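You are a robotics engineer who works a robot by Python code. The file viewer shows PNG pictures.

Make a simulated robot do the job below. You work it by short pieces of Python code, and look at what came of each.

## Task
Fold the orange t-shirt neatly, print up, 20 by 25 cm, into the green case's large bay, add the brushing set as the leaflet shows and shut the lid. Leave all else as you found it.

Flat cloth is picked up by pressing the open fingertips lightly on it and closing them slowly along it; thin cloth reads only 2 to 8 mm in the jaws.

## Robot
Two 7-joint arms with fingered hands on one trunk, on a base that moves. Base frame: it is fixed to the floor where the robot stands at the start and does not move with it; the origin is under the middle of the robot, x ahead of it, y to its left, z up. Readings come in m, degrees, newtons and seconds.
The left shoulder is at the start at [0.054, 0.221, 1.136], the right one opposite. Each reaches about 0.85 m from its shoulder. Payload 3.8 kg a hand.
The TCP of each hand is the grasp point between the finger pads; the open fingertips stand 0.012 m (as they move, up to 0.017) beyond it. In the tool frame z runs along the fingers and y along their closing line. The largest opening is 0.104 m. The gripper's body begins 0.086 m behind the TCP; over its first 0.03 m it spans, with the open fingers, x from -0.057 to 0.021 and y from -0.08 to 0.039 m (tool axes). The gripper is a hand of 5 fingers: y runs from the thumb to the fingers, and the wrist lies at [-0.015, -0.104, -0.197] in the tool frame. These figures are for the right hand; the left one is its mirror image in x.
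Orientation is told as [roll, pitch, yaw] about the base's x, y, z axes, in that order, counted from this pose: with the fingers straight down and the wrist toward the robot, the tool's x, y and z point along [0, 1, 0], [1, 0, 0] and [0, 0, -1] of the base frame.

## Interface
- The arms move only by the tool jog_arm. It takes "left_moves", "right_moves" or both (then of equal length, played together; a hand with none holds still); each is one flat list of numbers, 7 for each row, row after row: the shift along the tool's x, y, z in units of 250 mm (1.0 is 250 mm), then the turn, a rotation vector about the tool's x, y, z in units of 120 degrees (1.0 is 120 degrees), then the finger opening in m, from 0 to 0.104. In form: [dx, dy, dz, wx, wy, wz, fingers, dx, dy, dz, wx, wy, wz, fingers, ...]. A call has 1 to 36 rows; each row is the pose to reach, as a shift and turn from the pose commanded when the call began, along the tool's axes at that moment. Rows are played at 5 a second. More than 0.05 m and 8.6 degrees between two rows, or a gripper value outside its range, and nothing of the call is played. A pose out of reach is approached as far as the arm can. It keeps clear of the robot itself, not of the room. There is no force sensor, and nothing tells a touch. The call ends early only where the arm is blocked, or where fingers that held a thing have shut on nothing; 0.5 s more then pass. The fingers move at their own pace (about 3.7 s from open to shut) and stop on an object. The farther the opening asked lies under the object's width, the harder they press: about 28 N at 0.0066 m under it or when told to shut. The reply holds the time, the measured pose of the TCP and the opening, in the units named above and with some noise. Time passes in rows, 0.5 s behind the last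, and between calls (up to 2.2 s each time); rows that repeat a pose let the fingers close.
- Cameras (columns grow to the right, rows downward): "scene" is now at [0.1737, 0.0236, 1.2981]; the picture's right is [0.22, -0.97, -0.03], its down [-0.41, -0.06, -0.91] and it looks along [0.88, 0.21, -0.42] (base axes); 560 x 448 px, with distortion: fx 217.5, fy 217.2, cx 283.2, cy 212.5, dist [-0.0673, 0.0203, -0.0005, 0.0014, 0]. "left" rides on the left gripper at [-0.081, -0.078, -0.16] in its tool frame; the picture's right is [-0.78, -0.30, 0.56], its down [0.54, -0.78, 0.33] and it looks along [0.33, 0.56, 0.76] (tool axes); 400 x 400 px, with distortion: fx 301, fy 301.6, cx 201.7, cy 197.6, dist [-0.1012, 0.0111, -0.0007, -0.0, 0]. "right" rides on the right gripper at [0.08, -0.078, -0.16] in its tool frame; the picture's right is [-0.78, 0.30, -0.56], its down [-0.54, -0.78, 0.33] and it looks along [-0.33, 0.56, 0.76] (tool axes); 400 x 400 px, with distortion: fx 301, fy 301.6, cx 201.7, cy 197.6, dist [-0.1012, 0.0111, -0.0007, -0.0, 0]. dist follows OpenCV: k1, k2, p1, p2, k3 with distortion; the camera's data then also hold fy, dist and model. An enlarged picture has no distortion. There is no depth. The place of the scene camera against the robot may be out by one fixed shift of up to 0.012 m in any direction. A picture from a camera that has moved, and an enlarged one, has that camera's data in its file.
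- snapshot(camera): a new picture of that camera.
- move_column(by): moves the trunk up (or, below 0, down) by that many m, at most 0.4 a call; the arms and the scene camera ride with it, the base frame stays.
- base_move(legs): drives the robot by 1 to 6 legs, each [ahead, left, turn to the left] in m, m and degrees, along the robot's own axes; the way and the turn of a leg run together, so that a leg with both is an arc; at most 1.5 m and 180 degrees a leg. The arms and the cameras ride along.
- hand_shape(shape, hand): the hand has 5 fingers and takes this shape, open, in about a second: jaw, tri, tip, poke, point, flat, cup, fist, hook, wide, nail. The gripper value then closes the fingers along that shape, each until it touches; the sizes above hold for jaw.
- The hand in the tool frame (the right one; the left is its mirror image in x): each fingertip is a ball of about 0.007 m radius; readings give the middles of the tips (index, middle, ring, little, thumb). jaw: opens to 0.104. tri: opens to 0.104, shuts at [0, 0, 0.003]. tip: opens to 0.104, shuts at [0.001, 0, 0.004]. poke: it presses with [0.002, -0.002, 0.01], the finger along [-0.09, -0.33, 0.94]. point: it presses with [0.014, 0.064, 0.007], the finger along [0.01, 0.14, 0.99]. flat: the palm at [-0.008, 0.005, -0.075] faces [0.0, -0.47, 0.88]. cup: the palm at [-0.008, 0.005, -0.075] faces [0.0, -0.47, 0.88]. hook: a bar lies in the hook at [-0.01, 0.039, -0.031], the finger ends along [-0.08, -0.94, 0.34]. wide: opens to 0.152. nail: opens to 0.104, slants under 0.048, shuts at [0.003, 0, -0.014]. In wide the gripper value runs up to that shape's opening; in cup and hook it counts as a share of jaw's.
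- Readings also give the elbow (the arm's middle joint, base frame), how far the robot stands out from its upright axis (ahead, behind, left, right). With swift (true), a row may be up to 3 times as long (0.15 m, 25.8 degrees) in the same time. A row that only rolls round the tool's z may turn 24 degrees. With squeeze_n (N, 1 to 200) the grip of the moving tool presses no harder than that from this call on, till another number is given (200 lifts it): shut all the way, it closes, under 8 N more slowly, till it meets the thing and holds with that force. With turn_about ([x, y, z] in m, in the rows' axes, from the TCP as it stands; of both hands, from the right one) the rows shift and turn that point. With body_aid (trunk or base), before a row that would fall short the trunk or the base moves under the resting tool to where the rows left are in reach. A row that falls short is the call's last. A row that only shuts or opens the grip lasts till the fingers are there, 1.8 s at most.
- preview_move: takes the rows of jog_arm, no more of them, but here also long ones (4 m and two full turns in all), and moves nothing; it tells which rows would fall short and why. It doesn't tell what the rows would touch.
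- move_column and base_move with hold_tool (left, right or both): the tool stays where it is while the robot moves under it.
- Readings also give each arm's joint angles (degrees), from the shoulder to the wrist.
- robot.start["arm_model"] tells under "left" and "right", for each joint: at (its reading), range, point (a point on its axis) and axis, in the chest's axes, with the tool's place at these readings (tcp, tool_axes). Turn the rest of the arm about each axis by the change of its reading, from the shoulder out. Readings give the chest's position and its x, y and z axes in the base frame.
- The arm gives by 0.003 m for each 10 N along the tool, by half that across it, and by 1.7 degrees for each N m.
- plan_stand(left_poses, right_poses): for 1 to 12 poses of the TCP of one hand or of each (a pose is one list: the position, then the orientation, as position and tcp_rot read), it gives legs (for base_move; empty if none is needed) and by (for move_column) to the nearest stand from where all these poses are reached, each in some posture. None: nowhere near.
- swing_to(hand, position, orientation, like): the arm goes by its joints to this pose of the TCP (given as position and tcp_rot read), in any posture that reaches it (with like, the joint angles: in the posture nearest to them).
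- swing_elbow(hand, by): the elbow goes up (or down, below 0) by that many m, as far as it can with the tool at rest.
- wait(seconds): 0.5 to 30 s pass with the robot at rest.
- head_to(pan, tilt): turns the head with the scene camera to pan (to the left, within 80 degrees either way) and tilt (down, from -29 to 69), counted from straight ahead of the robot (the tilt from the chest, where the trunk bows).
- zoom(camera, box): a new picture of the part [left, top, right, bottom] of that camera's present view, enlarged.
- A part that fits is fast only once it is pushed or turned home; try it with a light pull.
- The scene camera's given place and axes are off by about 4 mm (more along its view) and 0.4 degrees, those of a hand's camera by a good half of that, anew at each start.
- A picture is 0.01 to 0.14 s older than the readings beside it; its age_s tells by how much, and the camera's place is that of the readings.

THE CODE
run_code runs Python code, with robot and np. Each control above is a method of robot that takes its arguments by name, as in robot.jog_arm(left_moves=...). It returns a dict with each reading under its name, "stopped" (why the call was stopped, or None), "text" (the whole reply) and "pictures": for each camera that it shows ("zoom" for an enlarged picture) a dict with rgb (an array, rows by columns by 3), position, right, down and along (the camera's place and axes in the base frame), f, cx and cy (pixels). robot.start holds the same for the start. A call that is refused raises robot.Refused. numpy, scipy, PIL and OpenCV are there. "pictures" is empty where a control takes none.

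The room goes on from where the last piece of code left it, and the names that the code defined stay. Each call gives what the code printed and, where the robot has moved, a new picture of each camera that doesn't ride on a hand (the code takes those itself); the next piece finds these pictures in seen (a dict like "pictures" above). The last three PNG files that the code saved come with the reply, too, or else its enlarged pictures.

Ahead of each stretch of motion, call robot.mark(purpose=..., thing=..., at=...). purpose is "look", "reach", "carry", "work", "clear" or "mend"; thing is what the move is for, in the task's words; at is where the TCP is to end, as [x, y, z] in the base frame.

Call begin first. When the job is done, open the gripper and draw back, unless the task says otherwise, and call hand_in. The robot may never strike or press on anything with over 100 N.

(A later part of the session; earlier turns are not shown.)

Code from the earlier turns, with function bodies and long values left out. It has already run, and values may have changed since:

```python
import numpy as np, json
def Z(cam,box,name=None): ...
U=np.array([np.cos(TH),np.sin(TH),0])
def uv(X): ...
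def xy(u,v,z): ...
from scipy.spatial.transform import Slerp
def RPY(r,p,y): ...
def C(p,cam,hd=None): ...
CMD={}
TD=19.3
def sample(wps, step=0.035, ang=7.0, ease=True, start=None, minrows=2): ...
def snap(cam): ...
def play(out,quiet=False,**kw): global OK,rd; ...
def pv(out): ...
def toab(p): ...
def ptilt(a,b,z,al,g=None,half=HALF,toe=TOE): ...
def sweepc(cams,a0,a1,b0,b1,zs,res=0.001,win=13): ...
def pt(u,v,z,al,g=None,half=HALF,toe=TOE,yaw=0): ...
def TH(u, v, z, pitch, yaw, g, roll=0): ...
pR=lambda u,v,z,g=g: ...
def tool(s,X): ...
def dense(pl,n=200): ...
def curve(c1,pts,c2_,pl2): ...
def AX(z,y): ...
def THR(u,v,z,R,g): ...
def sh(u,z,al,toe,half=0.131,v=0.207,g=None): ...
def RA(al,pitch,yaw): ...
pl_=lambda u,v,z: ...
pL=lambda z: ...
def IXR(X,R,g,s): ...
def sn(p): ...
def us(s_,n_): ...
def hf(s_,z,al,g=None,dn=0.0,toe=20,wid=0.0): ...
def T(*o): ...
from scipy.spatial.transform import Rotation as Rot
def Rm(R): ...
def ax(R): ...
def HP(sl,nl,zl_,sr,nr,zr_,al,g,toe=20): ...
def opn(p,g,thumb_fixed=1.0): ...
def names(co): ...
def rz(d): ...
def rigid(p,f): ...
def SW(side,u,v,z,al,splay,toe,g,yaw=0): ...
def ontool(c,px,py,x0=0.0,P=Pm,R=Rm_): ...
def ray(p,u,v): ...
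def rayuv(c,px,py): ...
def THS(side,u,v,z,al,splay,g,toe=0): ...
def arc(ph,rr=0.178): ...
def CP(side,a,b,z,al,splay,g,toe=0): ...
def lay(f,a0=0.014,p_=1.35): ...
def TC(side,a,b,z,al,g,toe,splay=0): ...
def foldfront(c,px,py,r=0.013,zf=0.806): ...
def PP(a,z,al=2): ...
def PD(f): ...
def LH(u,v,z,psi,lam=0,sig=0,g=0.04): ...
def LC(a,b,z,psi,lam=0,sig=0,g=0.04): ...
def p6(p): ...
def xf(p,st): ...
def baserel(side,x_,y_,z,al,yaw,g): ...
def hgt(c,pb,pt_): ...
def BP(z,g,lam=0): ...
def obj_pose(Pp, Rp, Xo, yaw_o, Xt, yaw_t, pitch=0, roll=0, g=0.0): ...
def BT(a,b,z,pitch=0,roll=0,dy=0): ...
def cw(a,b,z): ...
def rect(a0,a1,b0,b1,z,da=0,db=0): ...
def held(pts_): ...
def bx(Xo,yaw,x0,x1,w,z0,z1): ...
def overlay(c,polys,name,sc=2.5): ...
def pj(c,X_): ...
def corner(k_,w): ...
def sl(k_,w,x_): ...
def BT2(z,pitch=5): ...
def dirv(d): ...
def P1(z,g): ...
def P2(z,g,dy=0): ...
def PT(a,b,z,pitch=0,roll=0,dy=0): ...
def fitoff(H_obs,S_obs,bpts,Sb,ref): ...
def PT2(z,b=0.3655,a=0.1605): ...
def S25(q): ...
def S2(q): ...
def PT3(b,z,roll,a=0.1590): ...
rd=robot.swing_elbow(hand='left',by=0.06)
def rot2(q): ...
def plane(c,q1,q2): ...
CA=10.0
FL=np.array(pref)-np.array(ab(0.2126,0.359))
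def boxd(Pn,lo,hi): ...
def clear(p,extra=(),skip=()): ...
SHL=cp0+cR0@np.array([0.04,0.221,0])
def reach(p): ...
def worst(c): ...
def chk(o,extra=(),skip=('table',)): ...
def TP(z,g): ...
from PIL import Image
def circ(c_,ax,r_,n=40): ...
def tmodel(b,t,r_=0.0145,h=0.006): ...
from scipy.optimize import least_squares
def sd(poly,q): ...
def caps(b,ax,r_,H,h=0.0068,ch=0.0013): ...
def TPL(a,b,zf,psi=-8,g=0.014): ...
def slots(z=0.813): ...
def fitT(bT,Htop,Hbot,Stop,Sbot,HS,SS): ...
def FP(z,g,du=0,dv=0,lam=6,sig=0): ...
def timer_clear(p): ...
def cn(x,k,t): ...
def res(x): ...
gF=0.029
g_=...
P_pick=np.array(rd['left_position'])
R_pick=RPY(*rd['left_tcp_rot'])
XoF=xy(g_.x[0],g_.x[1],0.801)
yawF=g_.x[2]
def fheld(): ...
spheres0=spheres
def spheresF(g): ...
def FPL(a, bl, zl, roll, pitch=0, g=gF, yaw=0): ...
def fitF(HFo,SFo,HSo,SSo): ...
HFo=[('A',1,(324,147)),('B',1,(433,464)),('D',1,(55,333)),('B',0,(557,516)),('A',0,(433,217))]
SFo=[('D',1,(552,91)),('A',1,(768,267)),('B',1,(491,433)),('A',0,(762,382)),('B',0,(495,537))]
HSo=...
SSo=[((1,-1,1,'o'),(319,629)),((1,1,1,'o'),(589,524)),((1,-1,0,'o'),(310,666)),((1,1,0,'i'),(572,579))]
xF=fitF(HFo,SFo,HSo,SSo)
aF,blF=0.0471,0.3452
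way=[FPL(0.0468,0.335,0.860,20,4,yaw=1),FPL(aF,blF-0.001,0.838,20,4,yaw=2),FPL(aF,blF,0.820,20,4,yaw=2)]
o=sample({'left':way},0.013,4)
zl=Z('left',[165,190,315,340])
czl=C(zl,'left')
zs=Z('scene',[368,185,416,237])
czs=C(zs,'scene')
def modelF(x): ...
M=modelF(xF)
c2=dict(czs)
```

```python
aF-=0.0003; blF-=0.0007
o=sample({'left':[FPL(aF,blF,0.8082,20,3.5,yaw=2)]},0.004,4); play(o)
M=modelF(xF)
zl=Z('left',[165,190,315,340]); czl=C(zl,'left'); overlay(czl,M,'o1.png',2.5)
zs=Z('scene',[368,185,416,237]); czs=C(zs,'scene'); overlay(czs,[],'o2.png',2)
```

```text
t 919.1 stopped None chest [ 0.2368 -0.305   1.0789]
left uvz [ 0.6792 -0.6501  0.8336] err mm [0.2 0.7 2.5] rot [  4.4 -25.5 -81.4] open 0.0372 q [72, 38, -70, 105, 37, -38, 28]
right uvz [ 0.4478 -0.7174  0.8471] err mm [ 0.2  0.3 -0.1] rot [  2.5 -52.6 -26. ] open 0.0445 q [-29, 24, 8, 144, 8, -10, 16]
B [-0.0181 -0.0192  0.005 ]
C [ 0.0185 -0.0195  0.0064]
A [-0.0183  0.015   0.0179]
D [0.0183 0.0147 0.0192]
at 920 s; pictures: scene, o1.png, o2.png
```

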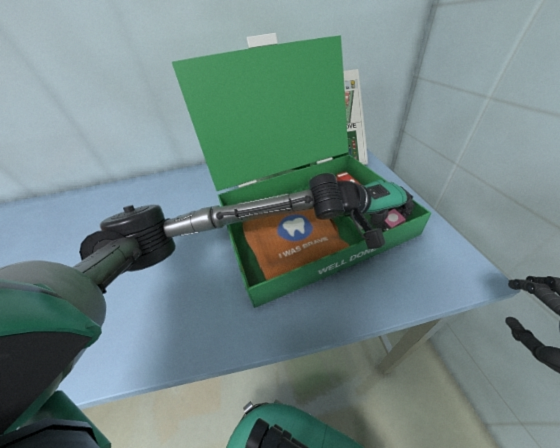

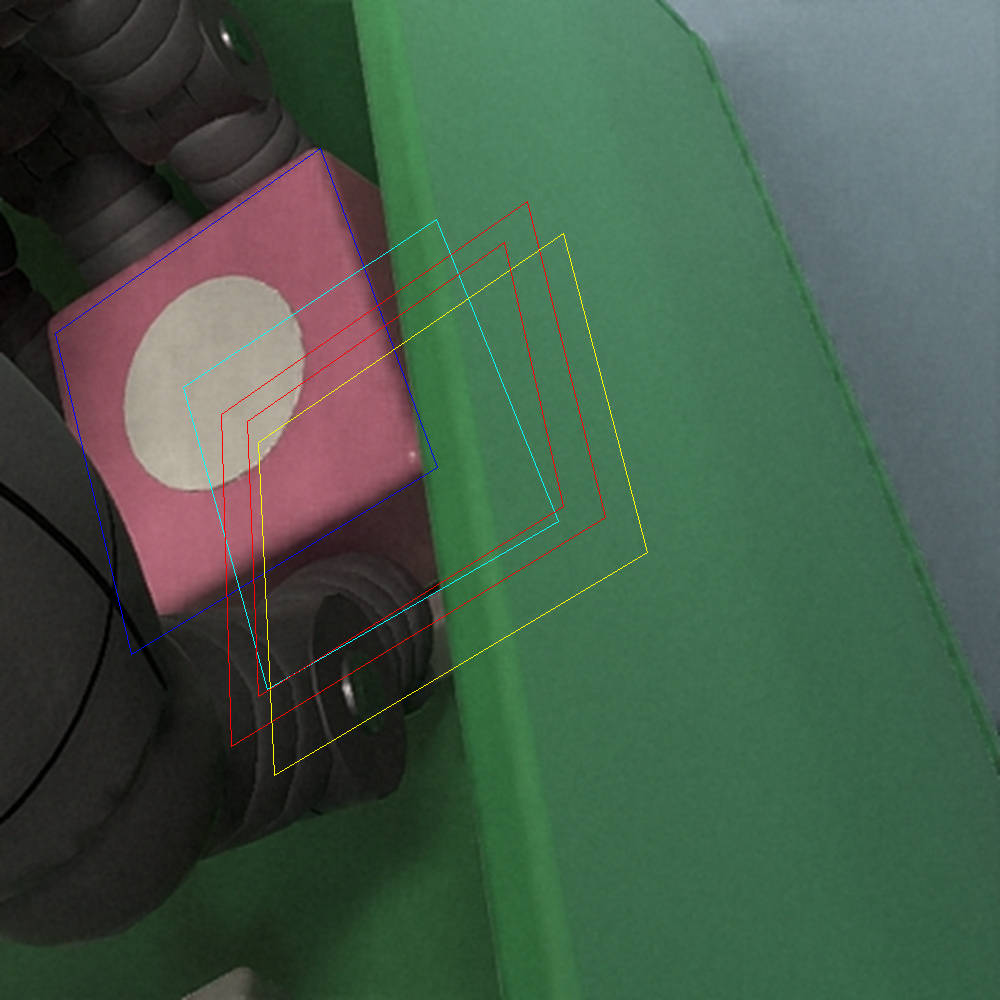

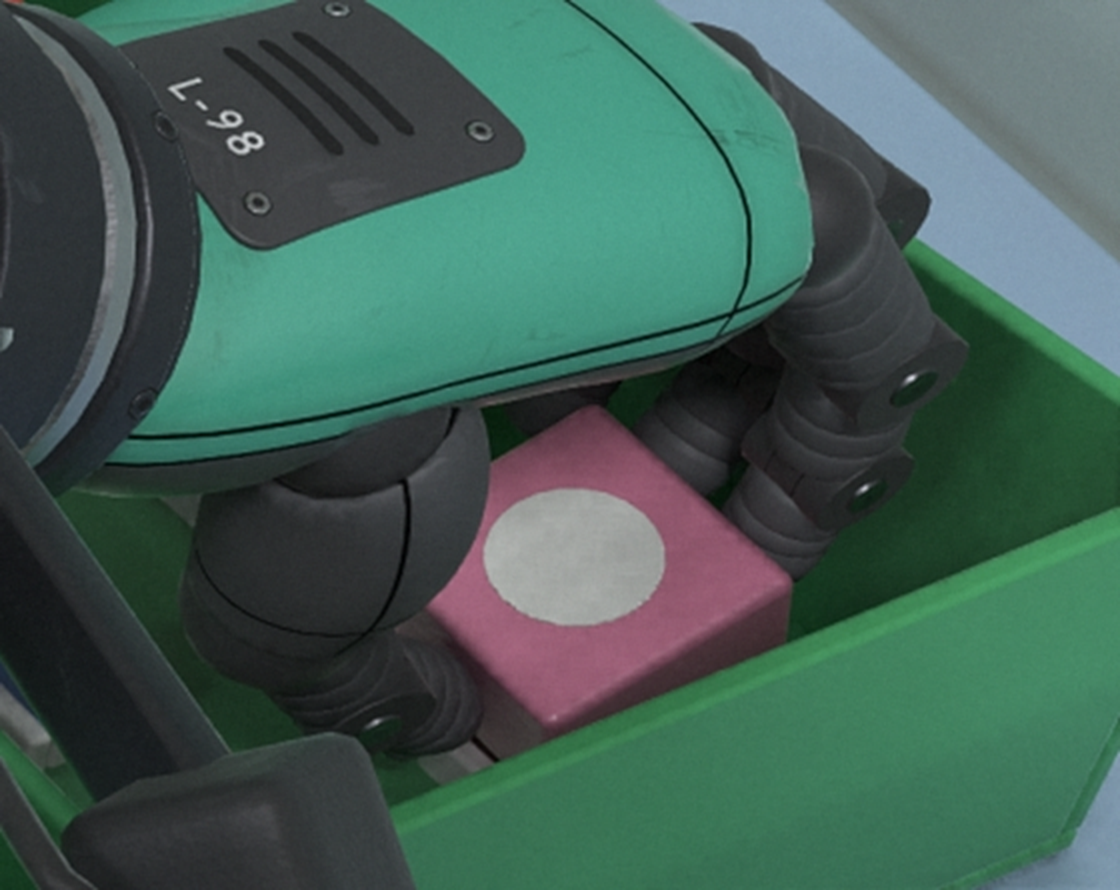

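```python
robot.mark(purpose='clear',thing='floss of the brushing set',at=FPL(aF,blF-0.01,0.87,20,3.5,yaw=2)[0].tolist())
rows_=[FPL(aF,blF+0.0003,0.8110,20,3.5,gF,yaw=2),FPL(aF,blF+0.0003,0.8115,20,3.5,0.044,yaw=2),FPL(aF,blF,0.8125,20,3.5,0.044,yaw=2),FPL(aF,blF-0.0005,0.8135,20,3.5,0.044,yaw=2)]
play({'left':rows_})
zl=Z('left',[165,190,315,340]); czl=C(zl,'left'); overlay(czl,modelF(xF)[2:],'o1.png',2.5)
zs=Z('scene',[368,185,416,237]); czs=C(zs,'scene'); overlay(czs,[],'o2.png',2)
```

```text
t 921.8 stopped None chest [ 0.2371 -0.3055  1.0788]
left uvz [ 0.6793 -0.6499  0.8354] err mm [ 0.3  0.4 -1. ] rot [  4.4 -25.4 -81.4] open 0.0422 q [72, 38, -70, 105, 38, -38, 28]
right uvz [ 0.4479 -0.7178  0.8472] err mm [ 0.4 -0.1  0. ] rot [  2.6 -52.5 -26. ] open 0.0445 q [-29, 24, 8, 144, 8, -10, 16]
B [-0.018  -0.0195  0.0069]
C [ 0.0186 -0.0197  0.0082]
A [-0.0182  0.0148  0.0196]
D [0.0184 0.0145 0.021 ]
at 922 s; pictures: scene, o1.png, o2.png
```

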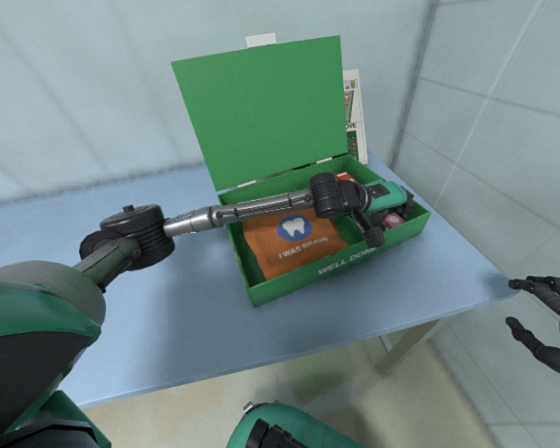

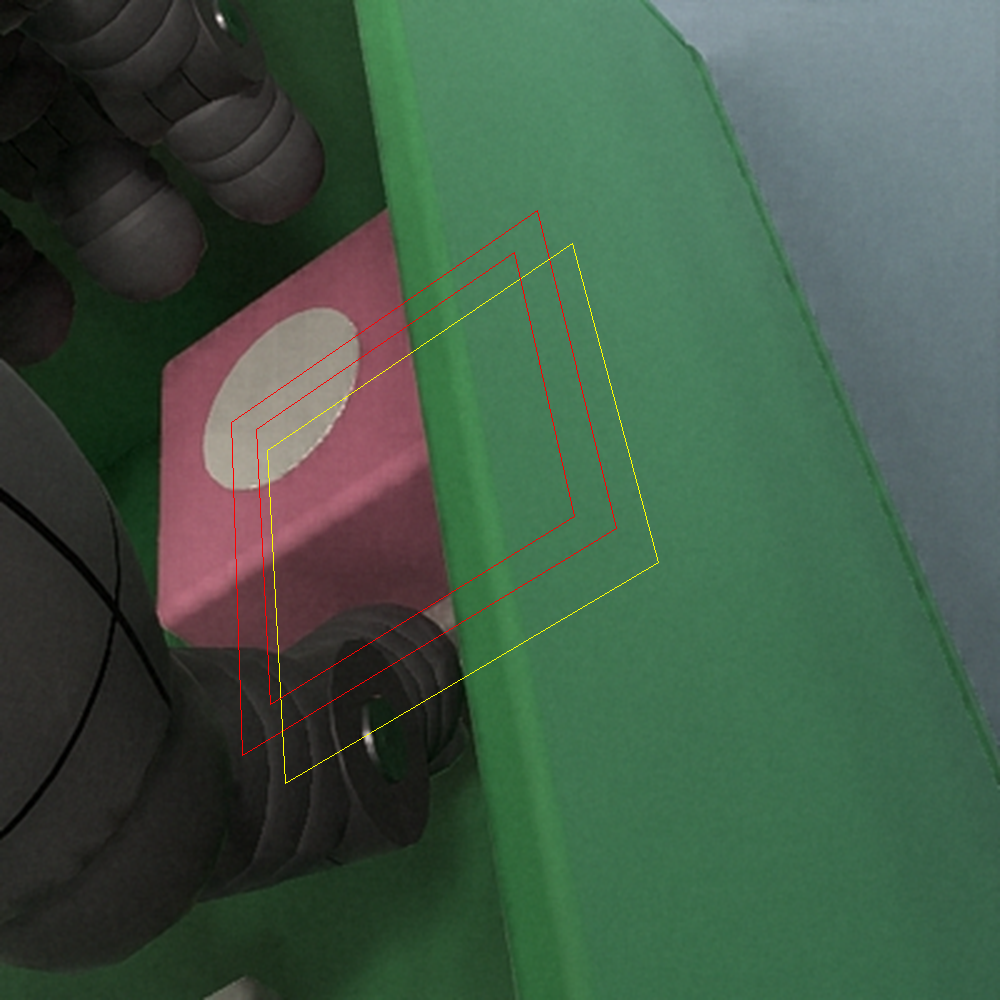

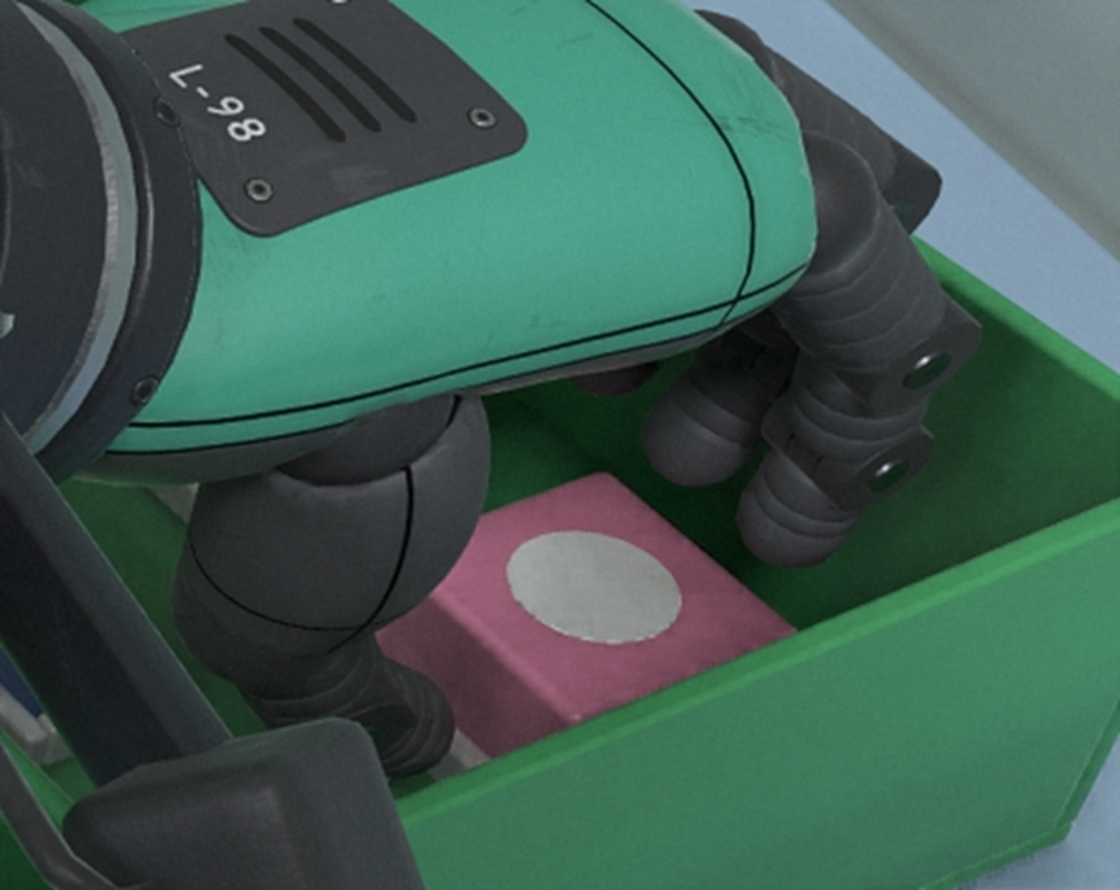

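```python
def fpose(Ho,So,off):
    def fc(x,k,t):
        i,j={'A':(-1,1),'B':(-1,-1),'C':(1,-1),'D':(1,1)}[k]
        loc=np.array([i*0.0183,-j*0.0183,t*0.0219]); Q=Rot.from_euler('xyz',x[3:6],degrees=True).as_matrix()
        return cw(0.0465+x[0],0.3616+x[1],0.8056+x[2])+rz(TD+CA)@Q@loc
    def res(x):
        r_=[]
        for c_,sc,of,A in [(czl,2.5,np.zeros(2),Ho),(czs,2,np.array(off),So)]:
            for k,t,q in A:
                X=fc(x,k,t) if k!='M' else (fc(x,'A',1)+fc(x,'C',1))/2
                r_+=list((pj(c_,X)+0.5)*sc+of-q)
        return np.array(r_)
    f_=least_squares(res,np.zeros(6),x_scale=[1e-3]*3+[2]*3); x=f_.x; print(np.round(x,4),np.round(f_.fun,1))
    for k in 'BCAD':
        X=fc(x,k,0); print(k,np.round(np.r_[toab(uv(X)[:2]),X[2]]-[0.0465,0.3616,0.8056],4))
    return [([fc(x,k,1) for k in 'ABCDA'],'blue'),([fc(x,k,0) for k in 'ABCDA'],'cyan')]
M2=fpose([('D',1,(162,363)),('C',1,(155,614)),('M',1,(282,398))],[('D',1,(608,469)),('B',1,(575,724)),('M',1,(594,586))],xF[14:16])
M=modelF(xF)[2:]
overlay(czl,M+M2,'o1.png',2.5)
c2=dict(czs); c2['cx']=czs['cx']+xF[14]/2; c2['cy']=czs['cy']+xF[15]/2; overlay(c2,M+M2,'o2.png',2)
```

```text
[ 0.0034  0.0013 -0.0003 -0.4955 -1.8546 -0.8968] [-1.  -2.3 -2.7  3.7  3.6  3.1  1.4 -1.7  3.7 -3.9  0.6  3.6]
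B [-0.0144 -0.0174 -0.0011]
C [ 0.0222 -0.0165  0.0001]
A [-0.0154  0.0192 -0.0007]
D [0.0212 0.0201 0.0004]
B [-0.018  -0.0195  0.0069]
C [ 0.0186 -0.0197  0.0082]
A [-0.0182  0.0148  0.0196]
D [0.0184 0.0145 0.021 ]
at 922 s; pictures: o1.png, o2.png
```

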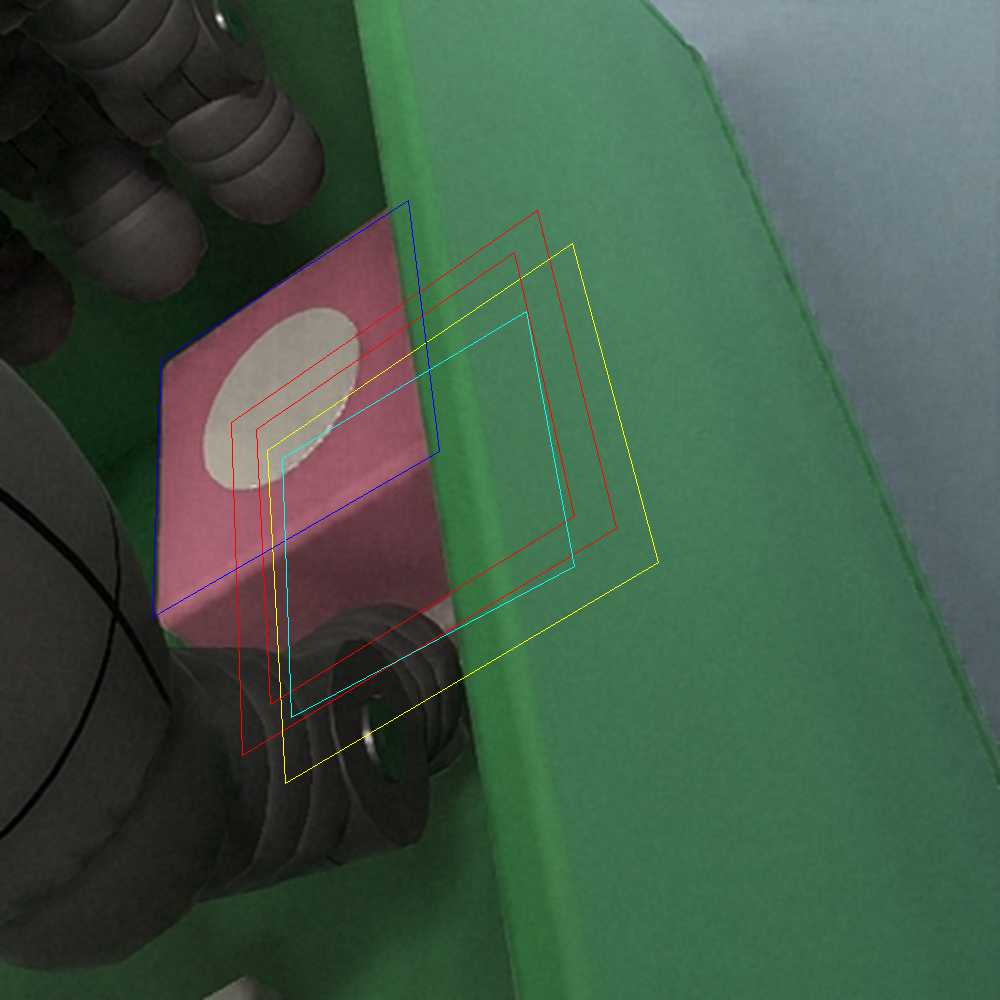

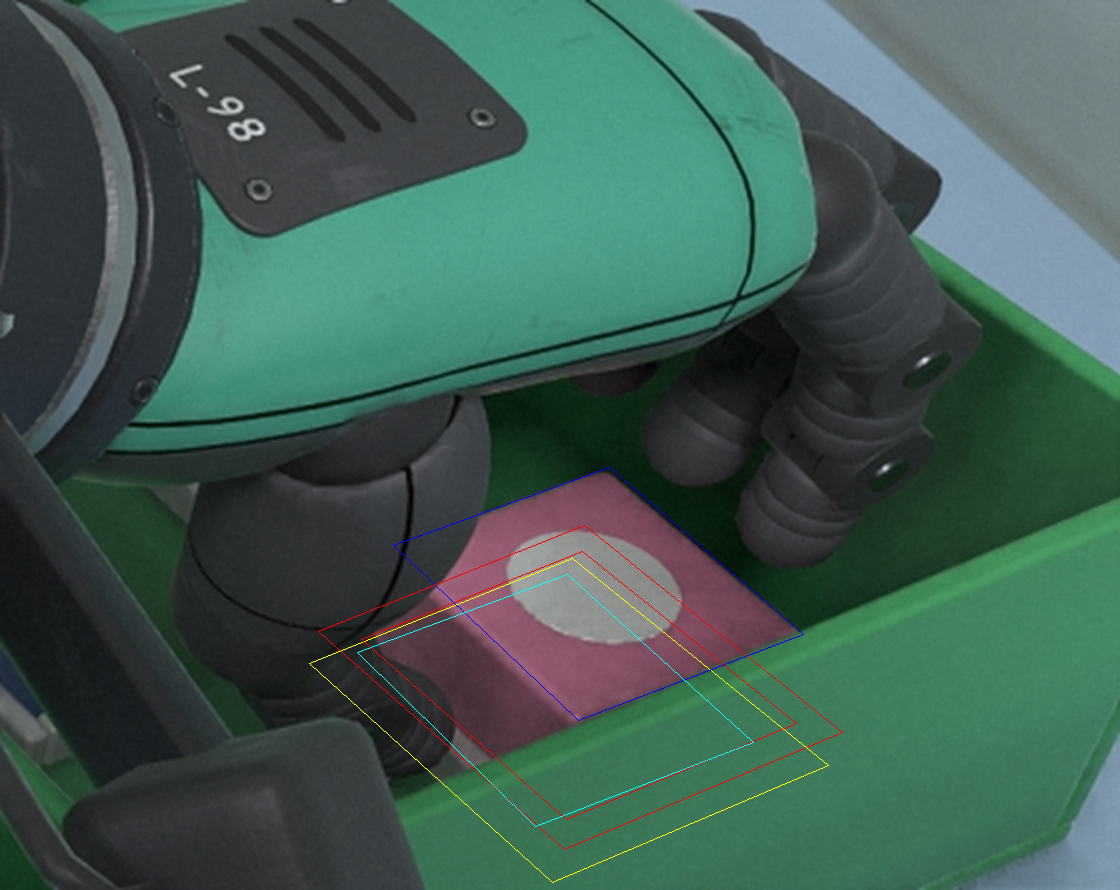

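```python
zt=Z('scene',[235,22,290,62],'o1.png'); czt=C(zt,'scene')
sc_=snap('scene'); cs_=C(sc_,'scene')
def lidpt(phi,r,b,n=0,h=(0.30,0.872)):
    p_=np.radians(phi); return cw(h[0]-r*np.cos(p_)+n*np.sin(p_),b,h[1]+r*np.sin(p_)+n*np.cos(p_))
L=[lidpt(106.5,r,b) for r,b in [(0,0),(0.302,0),(0.302,0.401),(0,0.401),(0,0)]]
overlay(cs_,[(L,'red'),(rect(0,0.2925,0,0.401,0.871),'yellow')],'o2.png',2)
cr=snap('right'); overlay(C(cr,'right'),[],'o3.png',2)
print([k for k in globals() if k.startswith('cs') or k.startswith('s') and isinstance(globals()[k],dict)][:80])
```

```text
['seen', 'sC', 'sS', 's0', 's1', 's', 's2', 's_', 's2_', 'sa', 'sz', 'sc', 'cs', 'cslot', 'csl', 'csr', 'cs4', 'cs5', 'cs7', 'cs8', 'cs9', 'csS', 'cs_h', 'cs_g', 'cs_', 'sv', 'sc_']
at 922 s; pictures: o1.png, o2.png, o3.png
```

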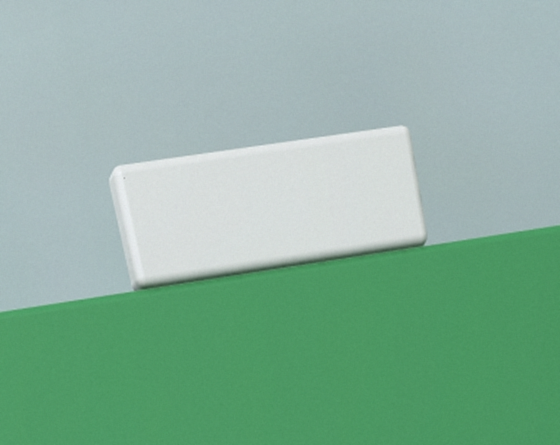

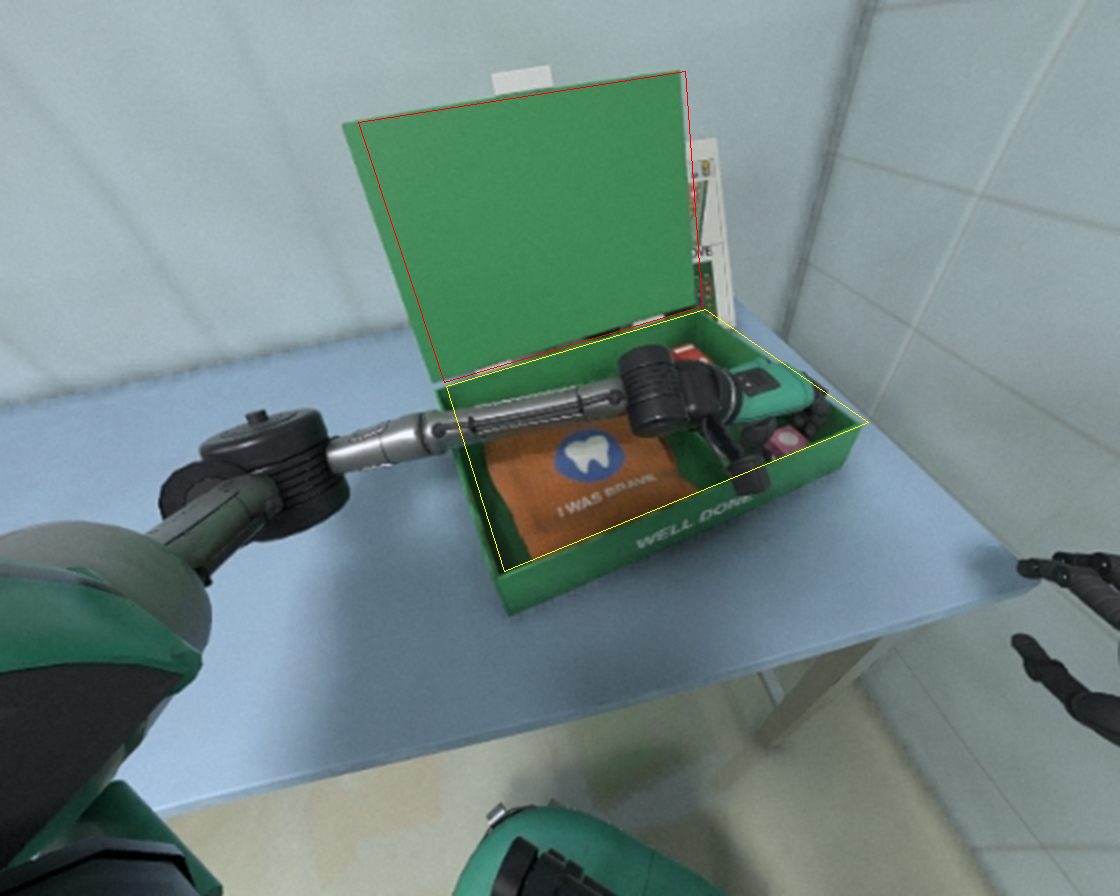

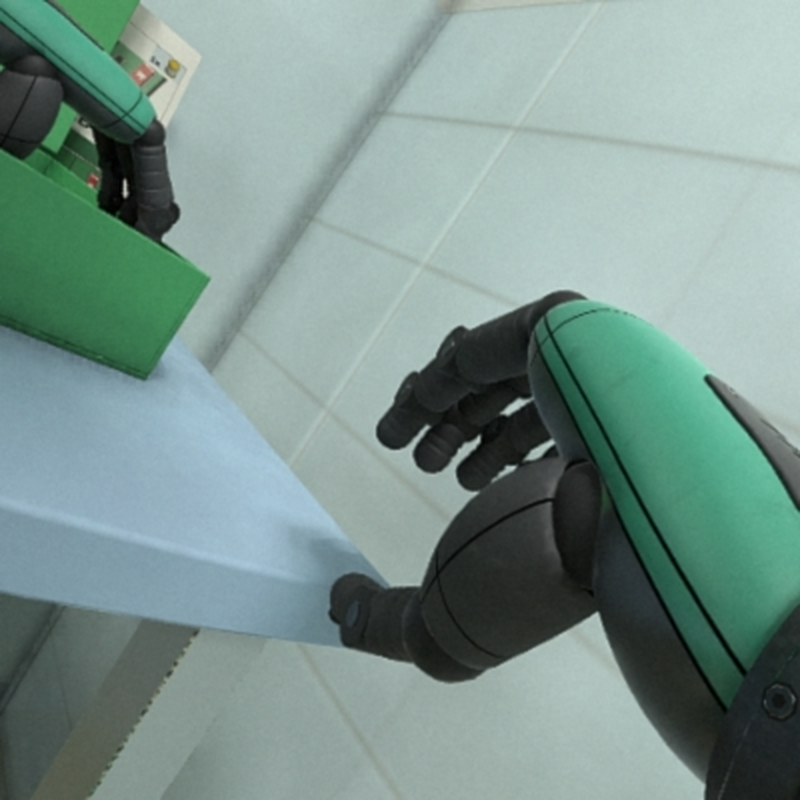

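```python
bxs={'TL':[160,50,185,70],'TR':[328,26,353,46],'BL':[206,180,231,200],'BR':[337,144,362,164],'FL':[238,281,273,309],'FR':[412,203,447,237]}
ZZ={k:C(Z('scene',b),'scene') for k,b in bxs.items()}
im=Image.new('RGB',(1680,890))
for i,(k,c_) in enumerate(ZZ.items()): im.paste(Image.fromarray(c_['rgb']),((i%3)*560,(i//3)*445))
im.save('o1.png')
```

```text
at 922 s; pictures: o1.png
```

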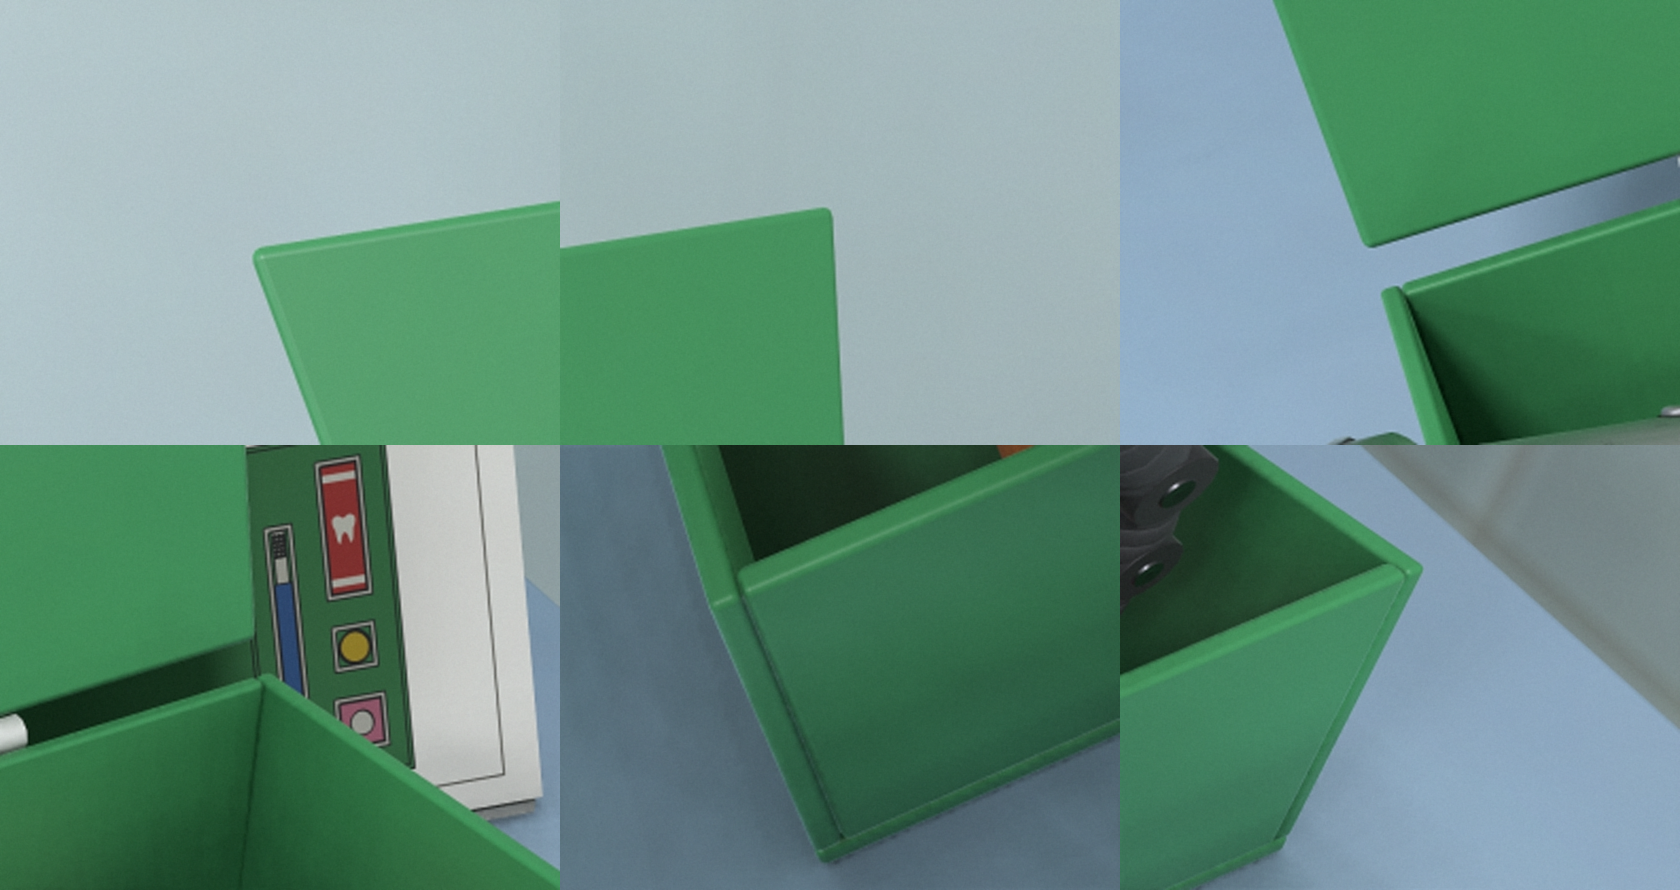

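```python
def res(x):
    du,dv,dz,dth,D,Wd,phi,ha,hz,Ll=x
    def P(a,b,z):
        th=np.radians(CA+dth); return xy(FL[0]+du+a*np.cos(th)+b*np.sin(th),FL[1]+dv+a*np.sin(th)-b*np.cos(th),z+dz)
    p_=np.radians(phi)
    def Lp(r,b): return P(ha-r*np.cos(p_),b,hz+r*np.sin(p_))
    ob=[('TL',Lp(Ll,0),(262,258)),('TR',Lp(Ll,Wd),(272,208)),('BL',Lp(0,0),(248,247)),('BR',Lp(0,Wd),(254,190)),('BL',P(D,0,0.871),(261,291)),('BR',P(D,Wd,0.871),(267,228)),
        ('FL',P(0,0,0.871),(152,160)),('FL',P(0,0,0.803),(263,419)),('FR',P(0,Wd,0.871),(302,123)),('FR',P(0,Wd,0.803),(163,403))]
    return np.concatenate([pj(ZZ[k],X)-q for k,X,q in ob]+[[(Wd-0.401)*5000,(Ll-D)*1000]])
f_=least_squares(res,[0,0,0,0,0.2925,0.401,106,0.30,0.875,0.295],x_scale=[1e-3]*3+[1]+[1e-3]*2+[1]+[1e-3]*3); xL=f_.x; print(np.round(xL,4),np.round(f_.fun,1))
du,dv,dz,dth,D,Wd,phi,ha,hz,Ll=xL
def Pc(a,b,z):
    th=np.radians(CA+dth); return xy(FL[0]+du+a*np.cos(th)+b*np.sin(th),FL[1]+dv+a*np.sin(th)-b*np.cos(th),z+dz)
p_=np.radians(phi); O_=Pc(ha,0,hz); er=Pc(ha-np.cos(p_),0,hz+np.sin(p_))-O_; eb=Pc(ha,1,hz)-O_; en=np.cross(eb,er); en*=np.sign(en@U)
for n_ in (0,0.003):
  for q in [(122,165),(407,125),(138,288),(427,243)]:
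    o_,d_=ray(czt,*q); X=o_+d_*((O_+n_*en-o_)@en)/(d_@en); print(n_,q,round((X-O_)@er,4),round((X-O_)@eb,4))
o_,d_=ray(czt,108,178); 
print(rd['chest position'],[ (k,rd[k]) for k in rd if 'chest' in k or 'column' in k])
print(toab(uv(SHL)[:2]),SHL)
```

```text
[ -0.0092   0.0093   0.0029   1.2432   0.2943   0.4011 104.8714   0.3
   0.8772   0.2926] [-4.7 -2.9  0.4  5.  -0.  -1.5  0.4  1.9  2.3 -1.7  0.4  1.8  0.7 -1.
  0.5 -0.9  2.3 -1.  -1.5  2.1  0.3 -1.7]
0 (122, 165) 0.315 0.1682
0 (407, 125) 0.315 0.2337
0 (138, 288) 0.2939 0.1658
0 (427, 243) 0.294 0.2338
0.003 (122, 165) 0.3157 0.169
0.003 (407, 125) 0.3157 0.2348
0.003 (138, 288) 0.2945 0.1666
0.003 (427, 243) 0.2946 0.235
[0.3248, -0.21, 1.0788] [('chest position', [0.3248, -0.21, 1.0788]), ('chest axes', [[0.9326, -0.2755, -0.2331], [0.2833, 0.959, 0.0], [0.2235, -0.066, 0.9725]])]
[-0.1411 -0.1925] [ 0.4248 -0.0095  1.0687]
at 922 s; pictures: none, as the robot has not moved
```

```python
spheres=spheres0
CA=10.7; FL=np.array([0.5719,-0.3126])
HA,HZ=0.298,0.874
def lidfr(phi):
    p_=np.radians(phi); ea=cw(1,0,0)-cw(0,0,0); eb=cw(0,1,0)-cw(0,0,0); ez=np.array([0,0,1.])
    return cw(HA,0,HZ),-np.cos(p_)*ea+np.sin(p_)*ez,eb,np.sin(p_)*ea+np.cos(p_)*ez
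def LP(phi,rT,nT,g,gam=45,dl=None,bT=0.205,back=0):
    H,d,eb,n=lidfr(phi); dl=np.radians(phi*60/105-40 if dl is None else dl); ga=np.radians(gam)
    z0=-d*np.cos(ga)+eb*np.sin(ga); z=z0*np.cos(dl)+n*np.sin(dl); y=n*np.cos(dl)-z0*np.sin(dl); R=np.stack([np.cross(y,z),y,z],1)
    return [H+rT*d+bT*eb+nT*n-R@np.array([0,-(g/2+0.007),0.003])-back*z,R,g]
def lidclear(p,phi):
    H,d,eb,n=lidfr(phi); S=spheres(p[2]); X=p[0]+S[:,:3]@p[1].T-H; Q=np.stack([X@d,X@eb,X@n],1)
    dd=np.minimum(boxd(Q,np.array([0.004,0,0.001]),np.array([0.298,0.401,0.005])),boxd(Q,np.array([0.298,0.166,0.0]),np.array([0.320,0.236,0.008])))-S[:,3]
    return dict(fing=round(float(dd[:17].min()),4),thumb=round(float(dd[17:22].min()),4),palm=round(float(dd[22:].min()),4))
def arc(phi):
    rT=np.interp(phi,[0,25,80,105],[0.312,0.311,0.303,0.301]); g=np.interp(phi,[0,40,70,105],[0.031,0.023,0.021,0.023]); nT=np.interp(phi,[0,40,70,105],[-0.012,-0.011,-0.012,-0.013])
    return LP(phi,rT,nT,g)
for ph in (105,90,75,60,45,30,15,5,0):
    p=arc(ph); c_=clear(p,(),('lid',)); print(ph,lidclear(p,ph),worst(c_),round(reach(p),3),np.round(uv(p[0]),3),'wrist',np.round(uv(p[0]+p[1]@np.array([0.015,-0.104,-0.197])),3))
pre=LP(105,0.301,-0.024,0.05,back=0.05); eng=LP(105,0.301,-0.024,0.048)
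print(lidclear(pre,105),lidclear(eng,105),np.round(toab(uv(pre[0])[:2]),3),pre[0][2])
```

```text
105 {'fing': 0.0036, 'thumb': 0.005, 'palm': 0.0346} ('leaf', 0.1496) 0.53 [ 0.983 -0.438  1.17 ] wrist [ 0.829 -0.348  1.305]
90 {'fing': 0.0069, 'thumb': 0.0046, 'palm': 0.031} ('leaf', 0.2209) 0.457 [ 0.906 -0.454  1.181] wrist [ 0.743 -0.35   1.292]
75 {'fing': 0.0071, 'thumb': 0.0041, 'palm': 0.0303} ('back', 0.2795) 0.386 [ 0.829 -0.47   1.171] wrist [ 0.663 -0.353  1.263]
60 {'fing': 0.0077, 'thumb': 0.0037, 'palm': 0.0322} ('back', 0.2759) 0.321 [ 0.757 -0.486  1.143] wrist [ 0.59  -0.358  1.218]
45 {'fing': 0.0081, 'thumb': 0.0032, 'palm': 0.0367} ('front', 0.213) 0.267 [ 0.694 -0.499  1.096] wrist [ 0.529 -0.364  1.16 ]
30 {'fing': 0.0083, 'thumb': 0.0033, 'palm': 0.0425} ('front', 0.1408) 0.238 [ 0.646 -0.511  1.034] wrist [ 0.481 -0.371  1.091]
15 {'fing': 0.0077, 'thumb': 0.0034, 'palm': 0.0464} ('front', 0.0646) 0.242 [ 0.616 -0.519  0.961] wrist [ 0.449 -0.379  1.012]
5 {'fing': 0.0067, 'thumb': 0.0019, 'palm': 0.0486} ('front', 0.0151) 0.264 [ 0.607 -0.522  0.908] wrist [ 0.438 -0.385  0.956]
0 {'fing': 0.0061, 'thumb': 0.0012, 'palm': 0.0499} ('front', 0.0064) 0.28 [ 0.606 -0.524  0.881] wrist [ 0.435 -0.388  0.928]
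{'fing': 0.0214, 'thumb': 0.0355, 'palm': 0.0742} {'fing': 0.0161, 'thumb': 0.016, 'palm': 0.037} [0.375 0.162] 1.209356127074982
at 922 s; pictures: none, as the robot has not moved
```

```python
cur=CMD['left']
def sh(p,da=0,db=0,dz=0,g=None): return [p[0]+cw(da,db,dz)-cw(0,0,0),p[1],p[2] if g is None else g]
up1=sh(cur,0,-0.003,0.02); up2=sh(cur,0,-0.015,0.06)
def mixR(p,q,f): return Slerp([0,1],Rot.from_matrix([p[1],q[1]]))(f).as_matrix()
m1=[cw(0.07,0.27,0.97),mixR(cur,pre,0.15),0.046]; m2=[cw(0.17,0.20,1.12),mixR(cur,pre,0.55),0.05]; m3=[cw(0.29,0.16,1.222),mixR(cur,pre,0.9),0.05]
way=[up1,up2,m1,m2,m3,pre]
o=sample({'left':way},0.035,7)
for p in o['left']:
    print(np.round(toab(uv(p[0])[:2]),3),round(p[0][2],3),worst(clear(p,(),('table','lid'))),min(lidclear(p,105).values()),timer_clear(p)[0],round(reach(p),3))
full={'left':o['left'][1::2]+[pre,eng]+[arc(ph) for ph in range(105,-1,-7)]+[sh(arc(0),dz=-0.015)]}
print(len(full['left'])); print(pv(full))
```

```text
[0.043 0.35 ] 0.848 ('right', 0.0054) 0.2057 0.0125 0.42
[0.043 0.345] 0.873 ('right', 0.0195) 0.209 0.0313 0.41
[0.044 0.333] 0.904 ('front', 0.0363) 0.2123 0.0551 0.396
[0.051 0.312] 0.928 ('front', 0.0534) 0.2091 0.0776 0.374
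[0.061 0.287] 0.951 ('front', 0.0751) 0.2023 0.1019 0.352
[0.072 0.267] 0.975 ('front', 0.0983) 0.1956 0.1288 0.336
[0.084 0.251] 0.999 ('front', 0.1235) 0.1872 0.1568 0.326
[0.099 0.239] 1.024 ('front', 0.1506) 0.1766 0.1853 0.323
[0.115 0.228] 1.049 ('front', 0.179) 0.1649 0.2119 0.326
[0.133 0.219] 1.074 ('front', 0.2077) 0.1527 0.2358 0.333
[0.151 0.21 ] 1.097 ('shirt', 0.2335) 0.1404 0.2598 0.343
[0.169 0.201] 1.119 ('back', 0.251) 0.1285 0.2838 0.355
[0.188 0.191] 1.142 ('back', 0.2657) 0.1174 0.3095 0.369
[0.207 0.182] 1.166 ('leaf', 0.2819) 0.106 0.3377 0.389
[0.229 0.174] 1.19 ('leaf', 0.2773) 0.0948 0.3655 0.412
[0.252 0.168] 1.209 ('leaf', 0.2694) 0.0824 0.3903 0.435
[0.276 0.162] 1.22 ('leaf', 0.2566) 0.0671 0.4093 0.458
[0.303 0.159] 1.222 ('leaf', 0.2369) 0.0497 0.4212 0.477
[0.336 0.159] 1.219 ('leaf', 0.2098) 0.0271 0.4315 0.5
[0.362 0.161] 1.213 ('leaf', 0.1859) 0.0202 0.4386 0.519
[0.375 0.162] 1.209 ('leaf', 0.1739) 0.0214 0.4415 0.527
29
left hand would fall short: row 23, 24, 25, 26, 27, 28, 29 (row 23: joint 4 at its end (1 is at the shoulder); short by 0.013 m and 2.0 degrees; another posture of the arm reaches the last pose; with body_aid the robot looks for a place from which the rows are in reach)
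at 922 s; pictures: scene
```

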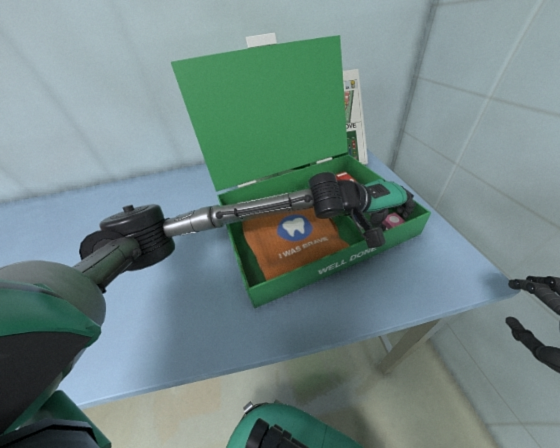

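```python
def arc(phi,g0=30,d0=-45,d1=25):
    rT=np.interp(phi,[0,25,80,105],[0.312,0.311,0.303,0.300]); g=np.interp(phi,[0,40,70,105],[0.036,0.024,0.021,0.025]); nT=np.interp(phi,[0,40,70,105],[-0.013,-0.011,-0.012,-0.013])
    return LP(phi,rT,nT,g,gam=np.interp(phi,[0,40,105],[g0,g0,38]),dl=d0+(d1-d0)*phi/105,bT=0.212)
for g0,d0 in [(32,-42),(26,-45),(32,-50)]:
    pre=LP(105,0.300,-0.024,0.05,gam=38,dl=25,bT=0.212,back=0.05); eng=LP(105,0.300,-0.024,0.05,gam=38,dl=25,bT=0.212)
    m1=[cw(0.07,0.27,0.97),mixR(cur,pre,0.15),0.046]; m2=[cw(0.17,0.20,1.12),mixR(cur,pre,0.55),0.05]; m3=[cw(0.29,0.17,1.222),mixR(cur,pre,0.9),0.05]
    o=sample({'left':[up1,up2,m1,m2,m3,pre]},0.035,7)
    A_=[arc(ph,g0,d0) for ph in range(105,-1,-7)]
    full={'left':o['left'][1::2]+[pre,eng]+A_+[sh(A_[-1],dz=-0.015)]}
    print(g0,d0,[round(float(reach(p)),3) for p in A_]); print(len(full['left']),pv(full))
```

```text
32 -42 [0.54, 0.509, 0.478, 0.447, 0.417, 0.388, 0.361, 0.337, 0.316, 0.299, 0.286, 0.279, 0.278, 0.285, 0.298, 0.316]
29 every row is in reach
26 -45 [0.54, 0.511, 0.482, 0.453, 0.425, 0.399, 0.374, 0.352, 0.334, 0.319, 0.307, 0.299, 0.298, 0.303, 0.314, 0.331]
29 every row is in reach
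32 -50 [0.54, 0.51, 0.48, 0.451, 0.421, 0.393, 0.367, 0.343, 0.322, 0.305, 0.291, 0.283, 0.28, 0.284, 0.295, 0.311]
29 every row is in reach
at 922 s; pictures: scene
```

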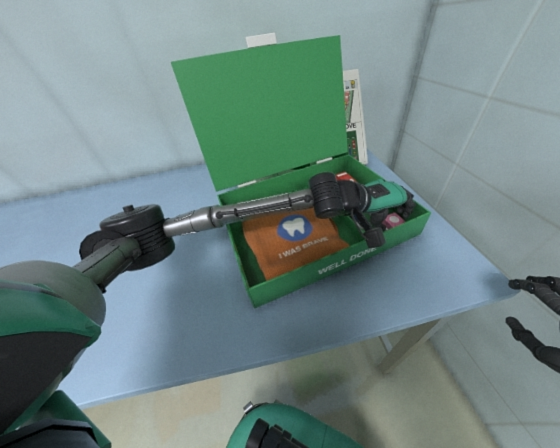

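```python
pre=LP(105,0.300,-0.024,0.05,gam=38,dl=25,bT=0.212,back=0.05); eng=LP(105,0.300,-0.024,0.05,gam=38,dl=25,bT=0.212)
m1=[cw(0.07,0.27,0.97),mixR(cur,pre,0.15),0.046]; m2=[cw(0.17,0.20,1.12),mixR(cur,pre,0.55),0.05]; m3=[cw(0.29,0.17,1.225),mixR(cur,pre,0.9),0.05]
o=sample({'left':[sh(cur,0,-0.002,0.008),up1,up2,m1,m2,m3,pre]},0.028,6)
print(min(min(lidclear(p,105).values()) for p in o['left']),chk(o,skip=('table','lid')))
robot.mark(purpose='reach',thing="the case's lid, by its tab",at=eng[0].tolist())
play(o); el=np.array(rd['left_elbow']); print('elbow',np.round(toab(uv(el)[:2]),3),el[2])
def lidpoly(phi):
    H,d,eb,n=lidfr(phi)
    return [([H+r*d+b*eb+0.001*n for r,b in [(0.004,0),(0.298,0),(0.298,0.401),(0.004,0.401),(0.004,0)]],'red'),([H+r*d+b*eb for r,b in [(0.298,0.166),(0.32,0.166),(0.32,0.236),(0.298,0.236)]],'red'),(rect(0,0.2943,0,0.401,0.871),'yellow')]
cl=snap('left'); cl_t=C(cl,'left'); overlay(cl_t,lidpoly(105),'o1.png',2.5)
zs=Z('scene',[335,170,415,240]); overlay(C(zs,'scene'),[],'o2.png',2)
zs2=Z('scene',[215,160,375,290]); overlay(C(zs2,'scene'),[],'o3.png',2)
```

```text
0.0227 (0, ('right', 0.0058), 0.538)
t 927.0 stopped None chest [ 0.2371 -0.3054  1.0785]
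left uvz [ 0.9686 -0.4156  1.2146] err mm [-0.4 -0.2 -0.5] rot [-36.6  -5.2  25.5] open 0.0494 q [111, 39, -48, 72, 37, -96, 82]
right uvz [ 0.4482 -0.7178  0.8471] err mm [ 0.6 -0.1 -0.1] rot [  2.6 -52.5 -26. ] open 0.0445 q [-29, 24, 8, 144, 8, -10, 16]
elbow [ 0.143 -0.138] 1.121
at 927 s; pictures: scene, o1.png, o2.png, o3.png
```

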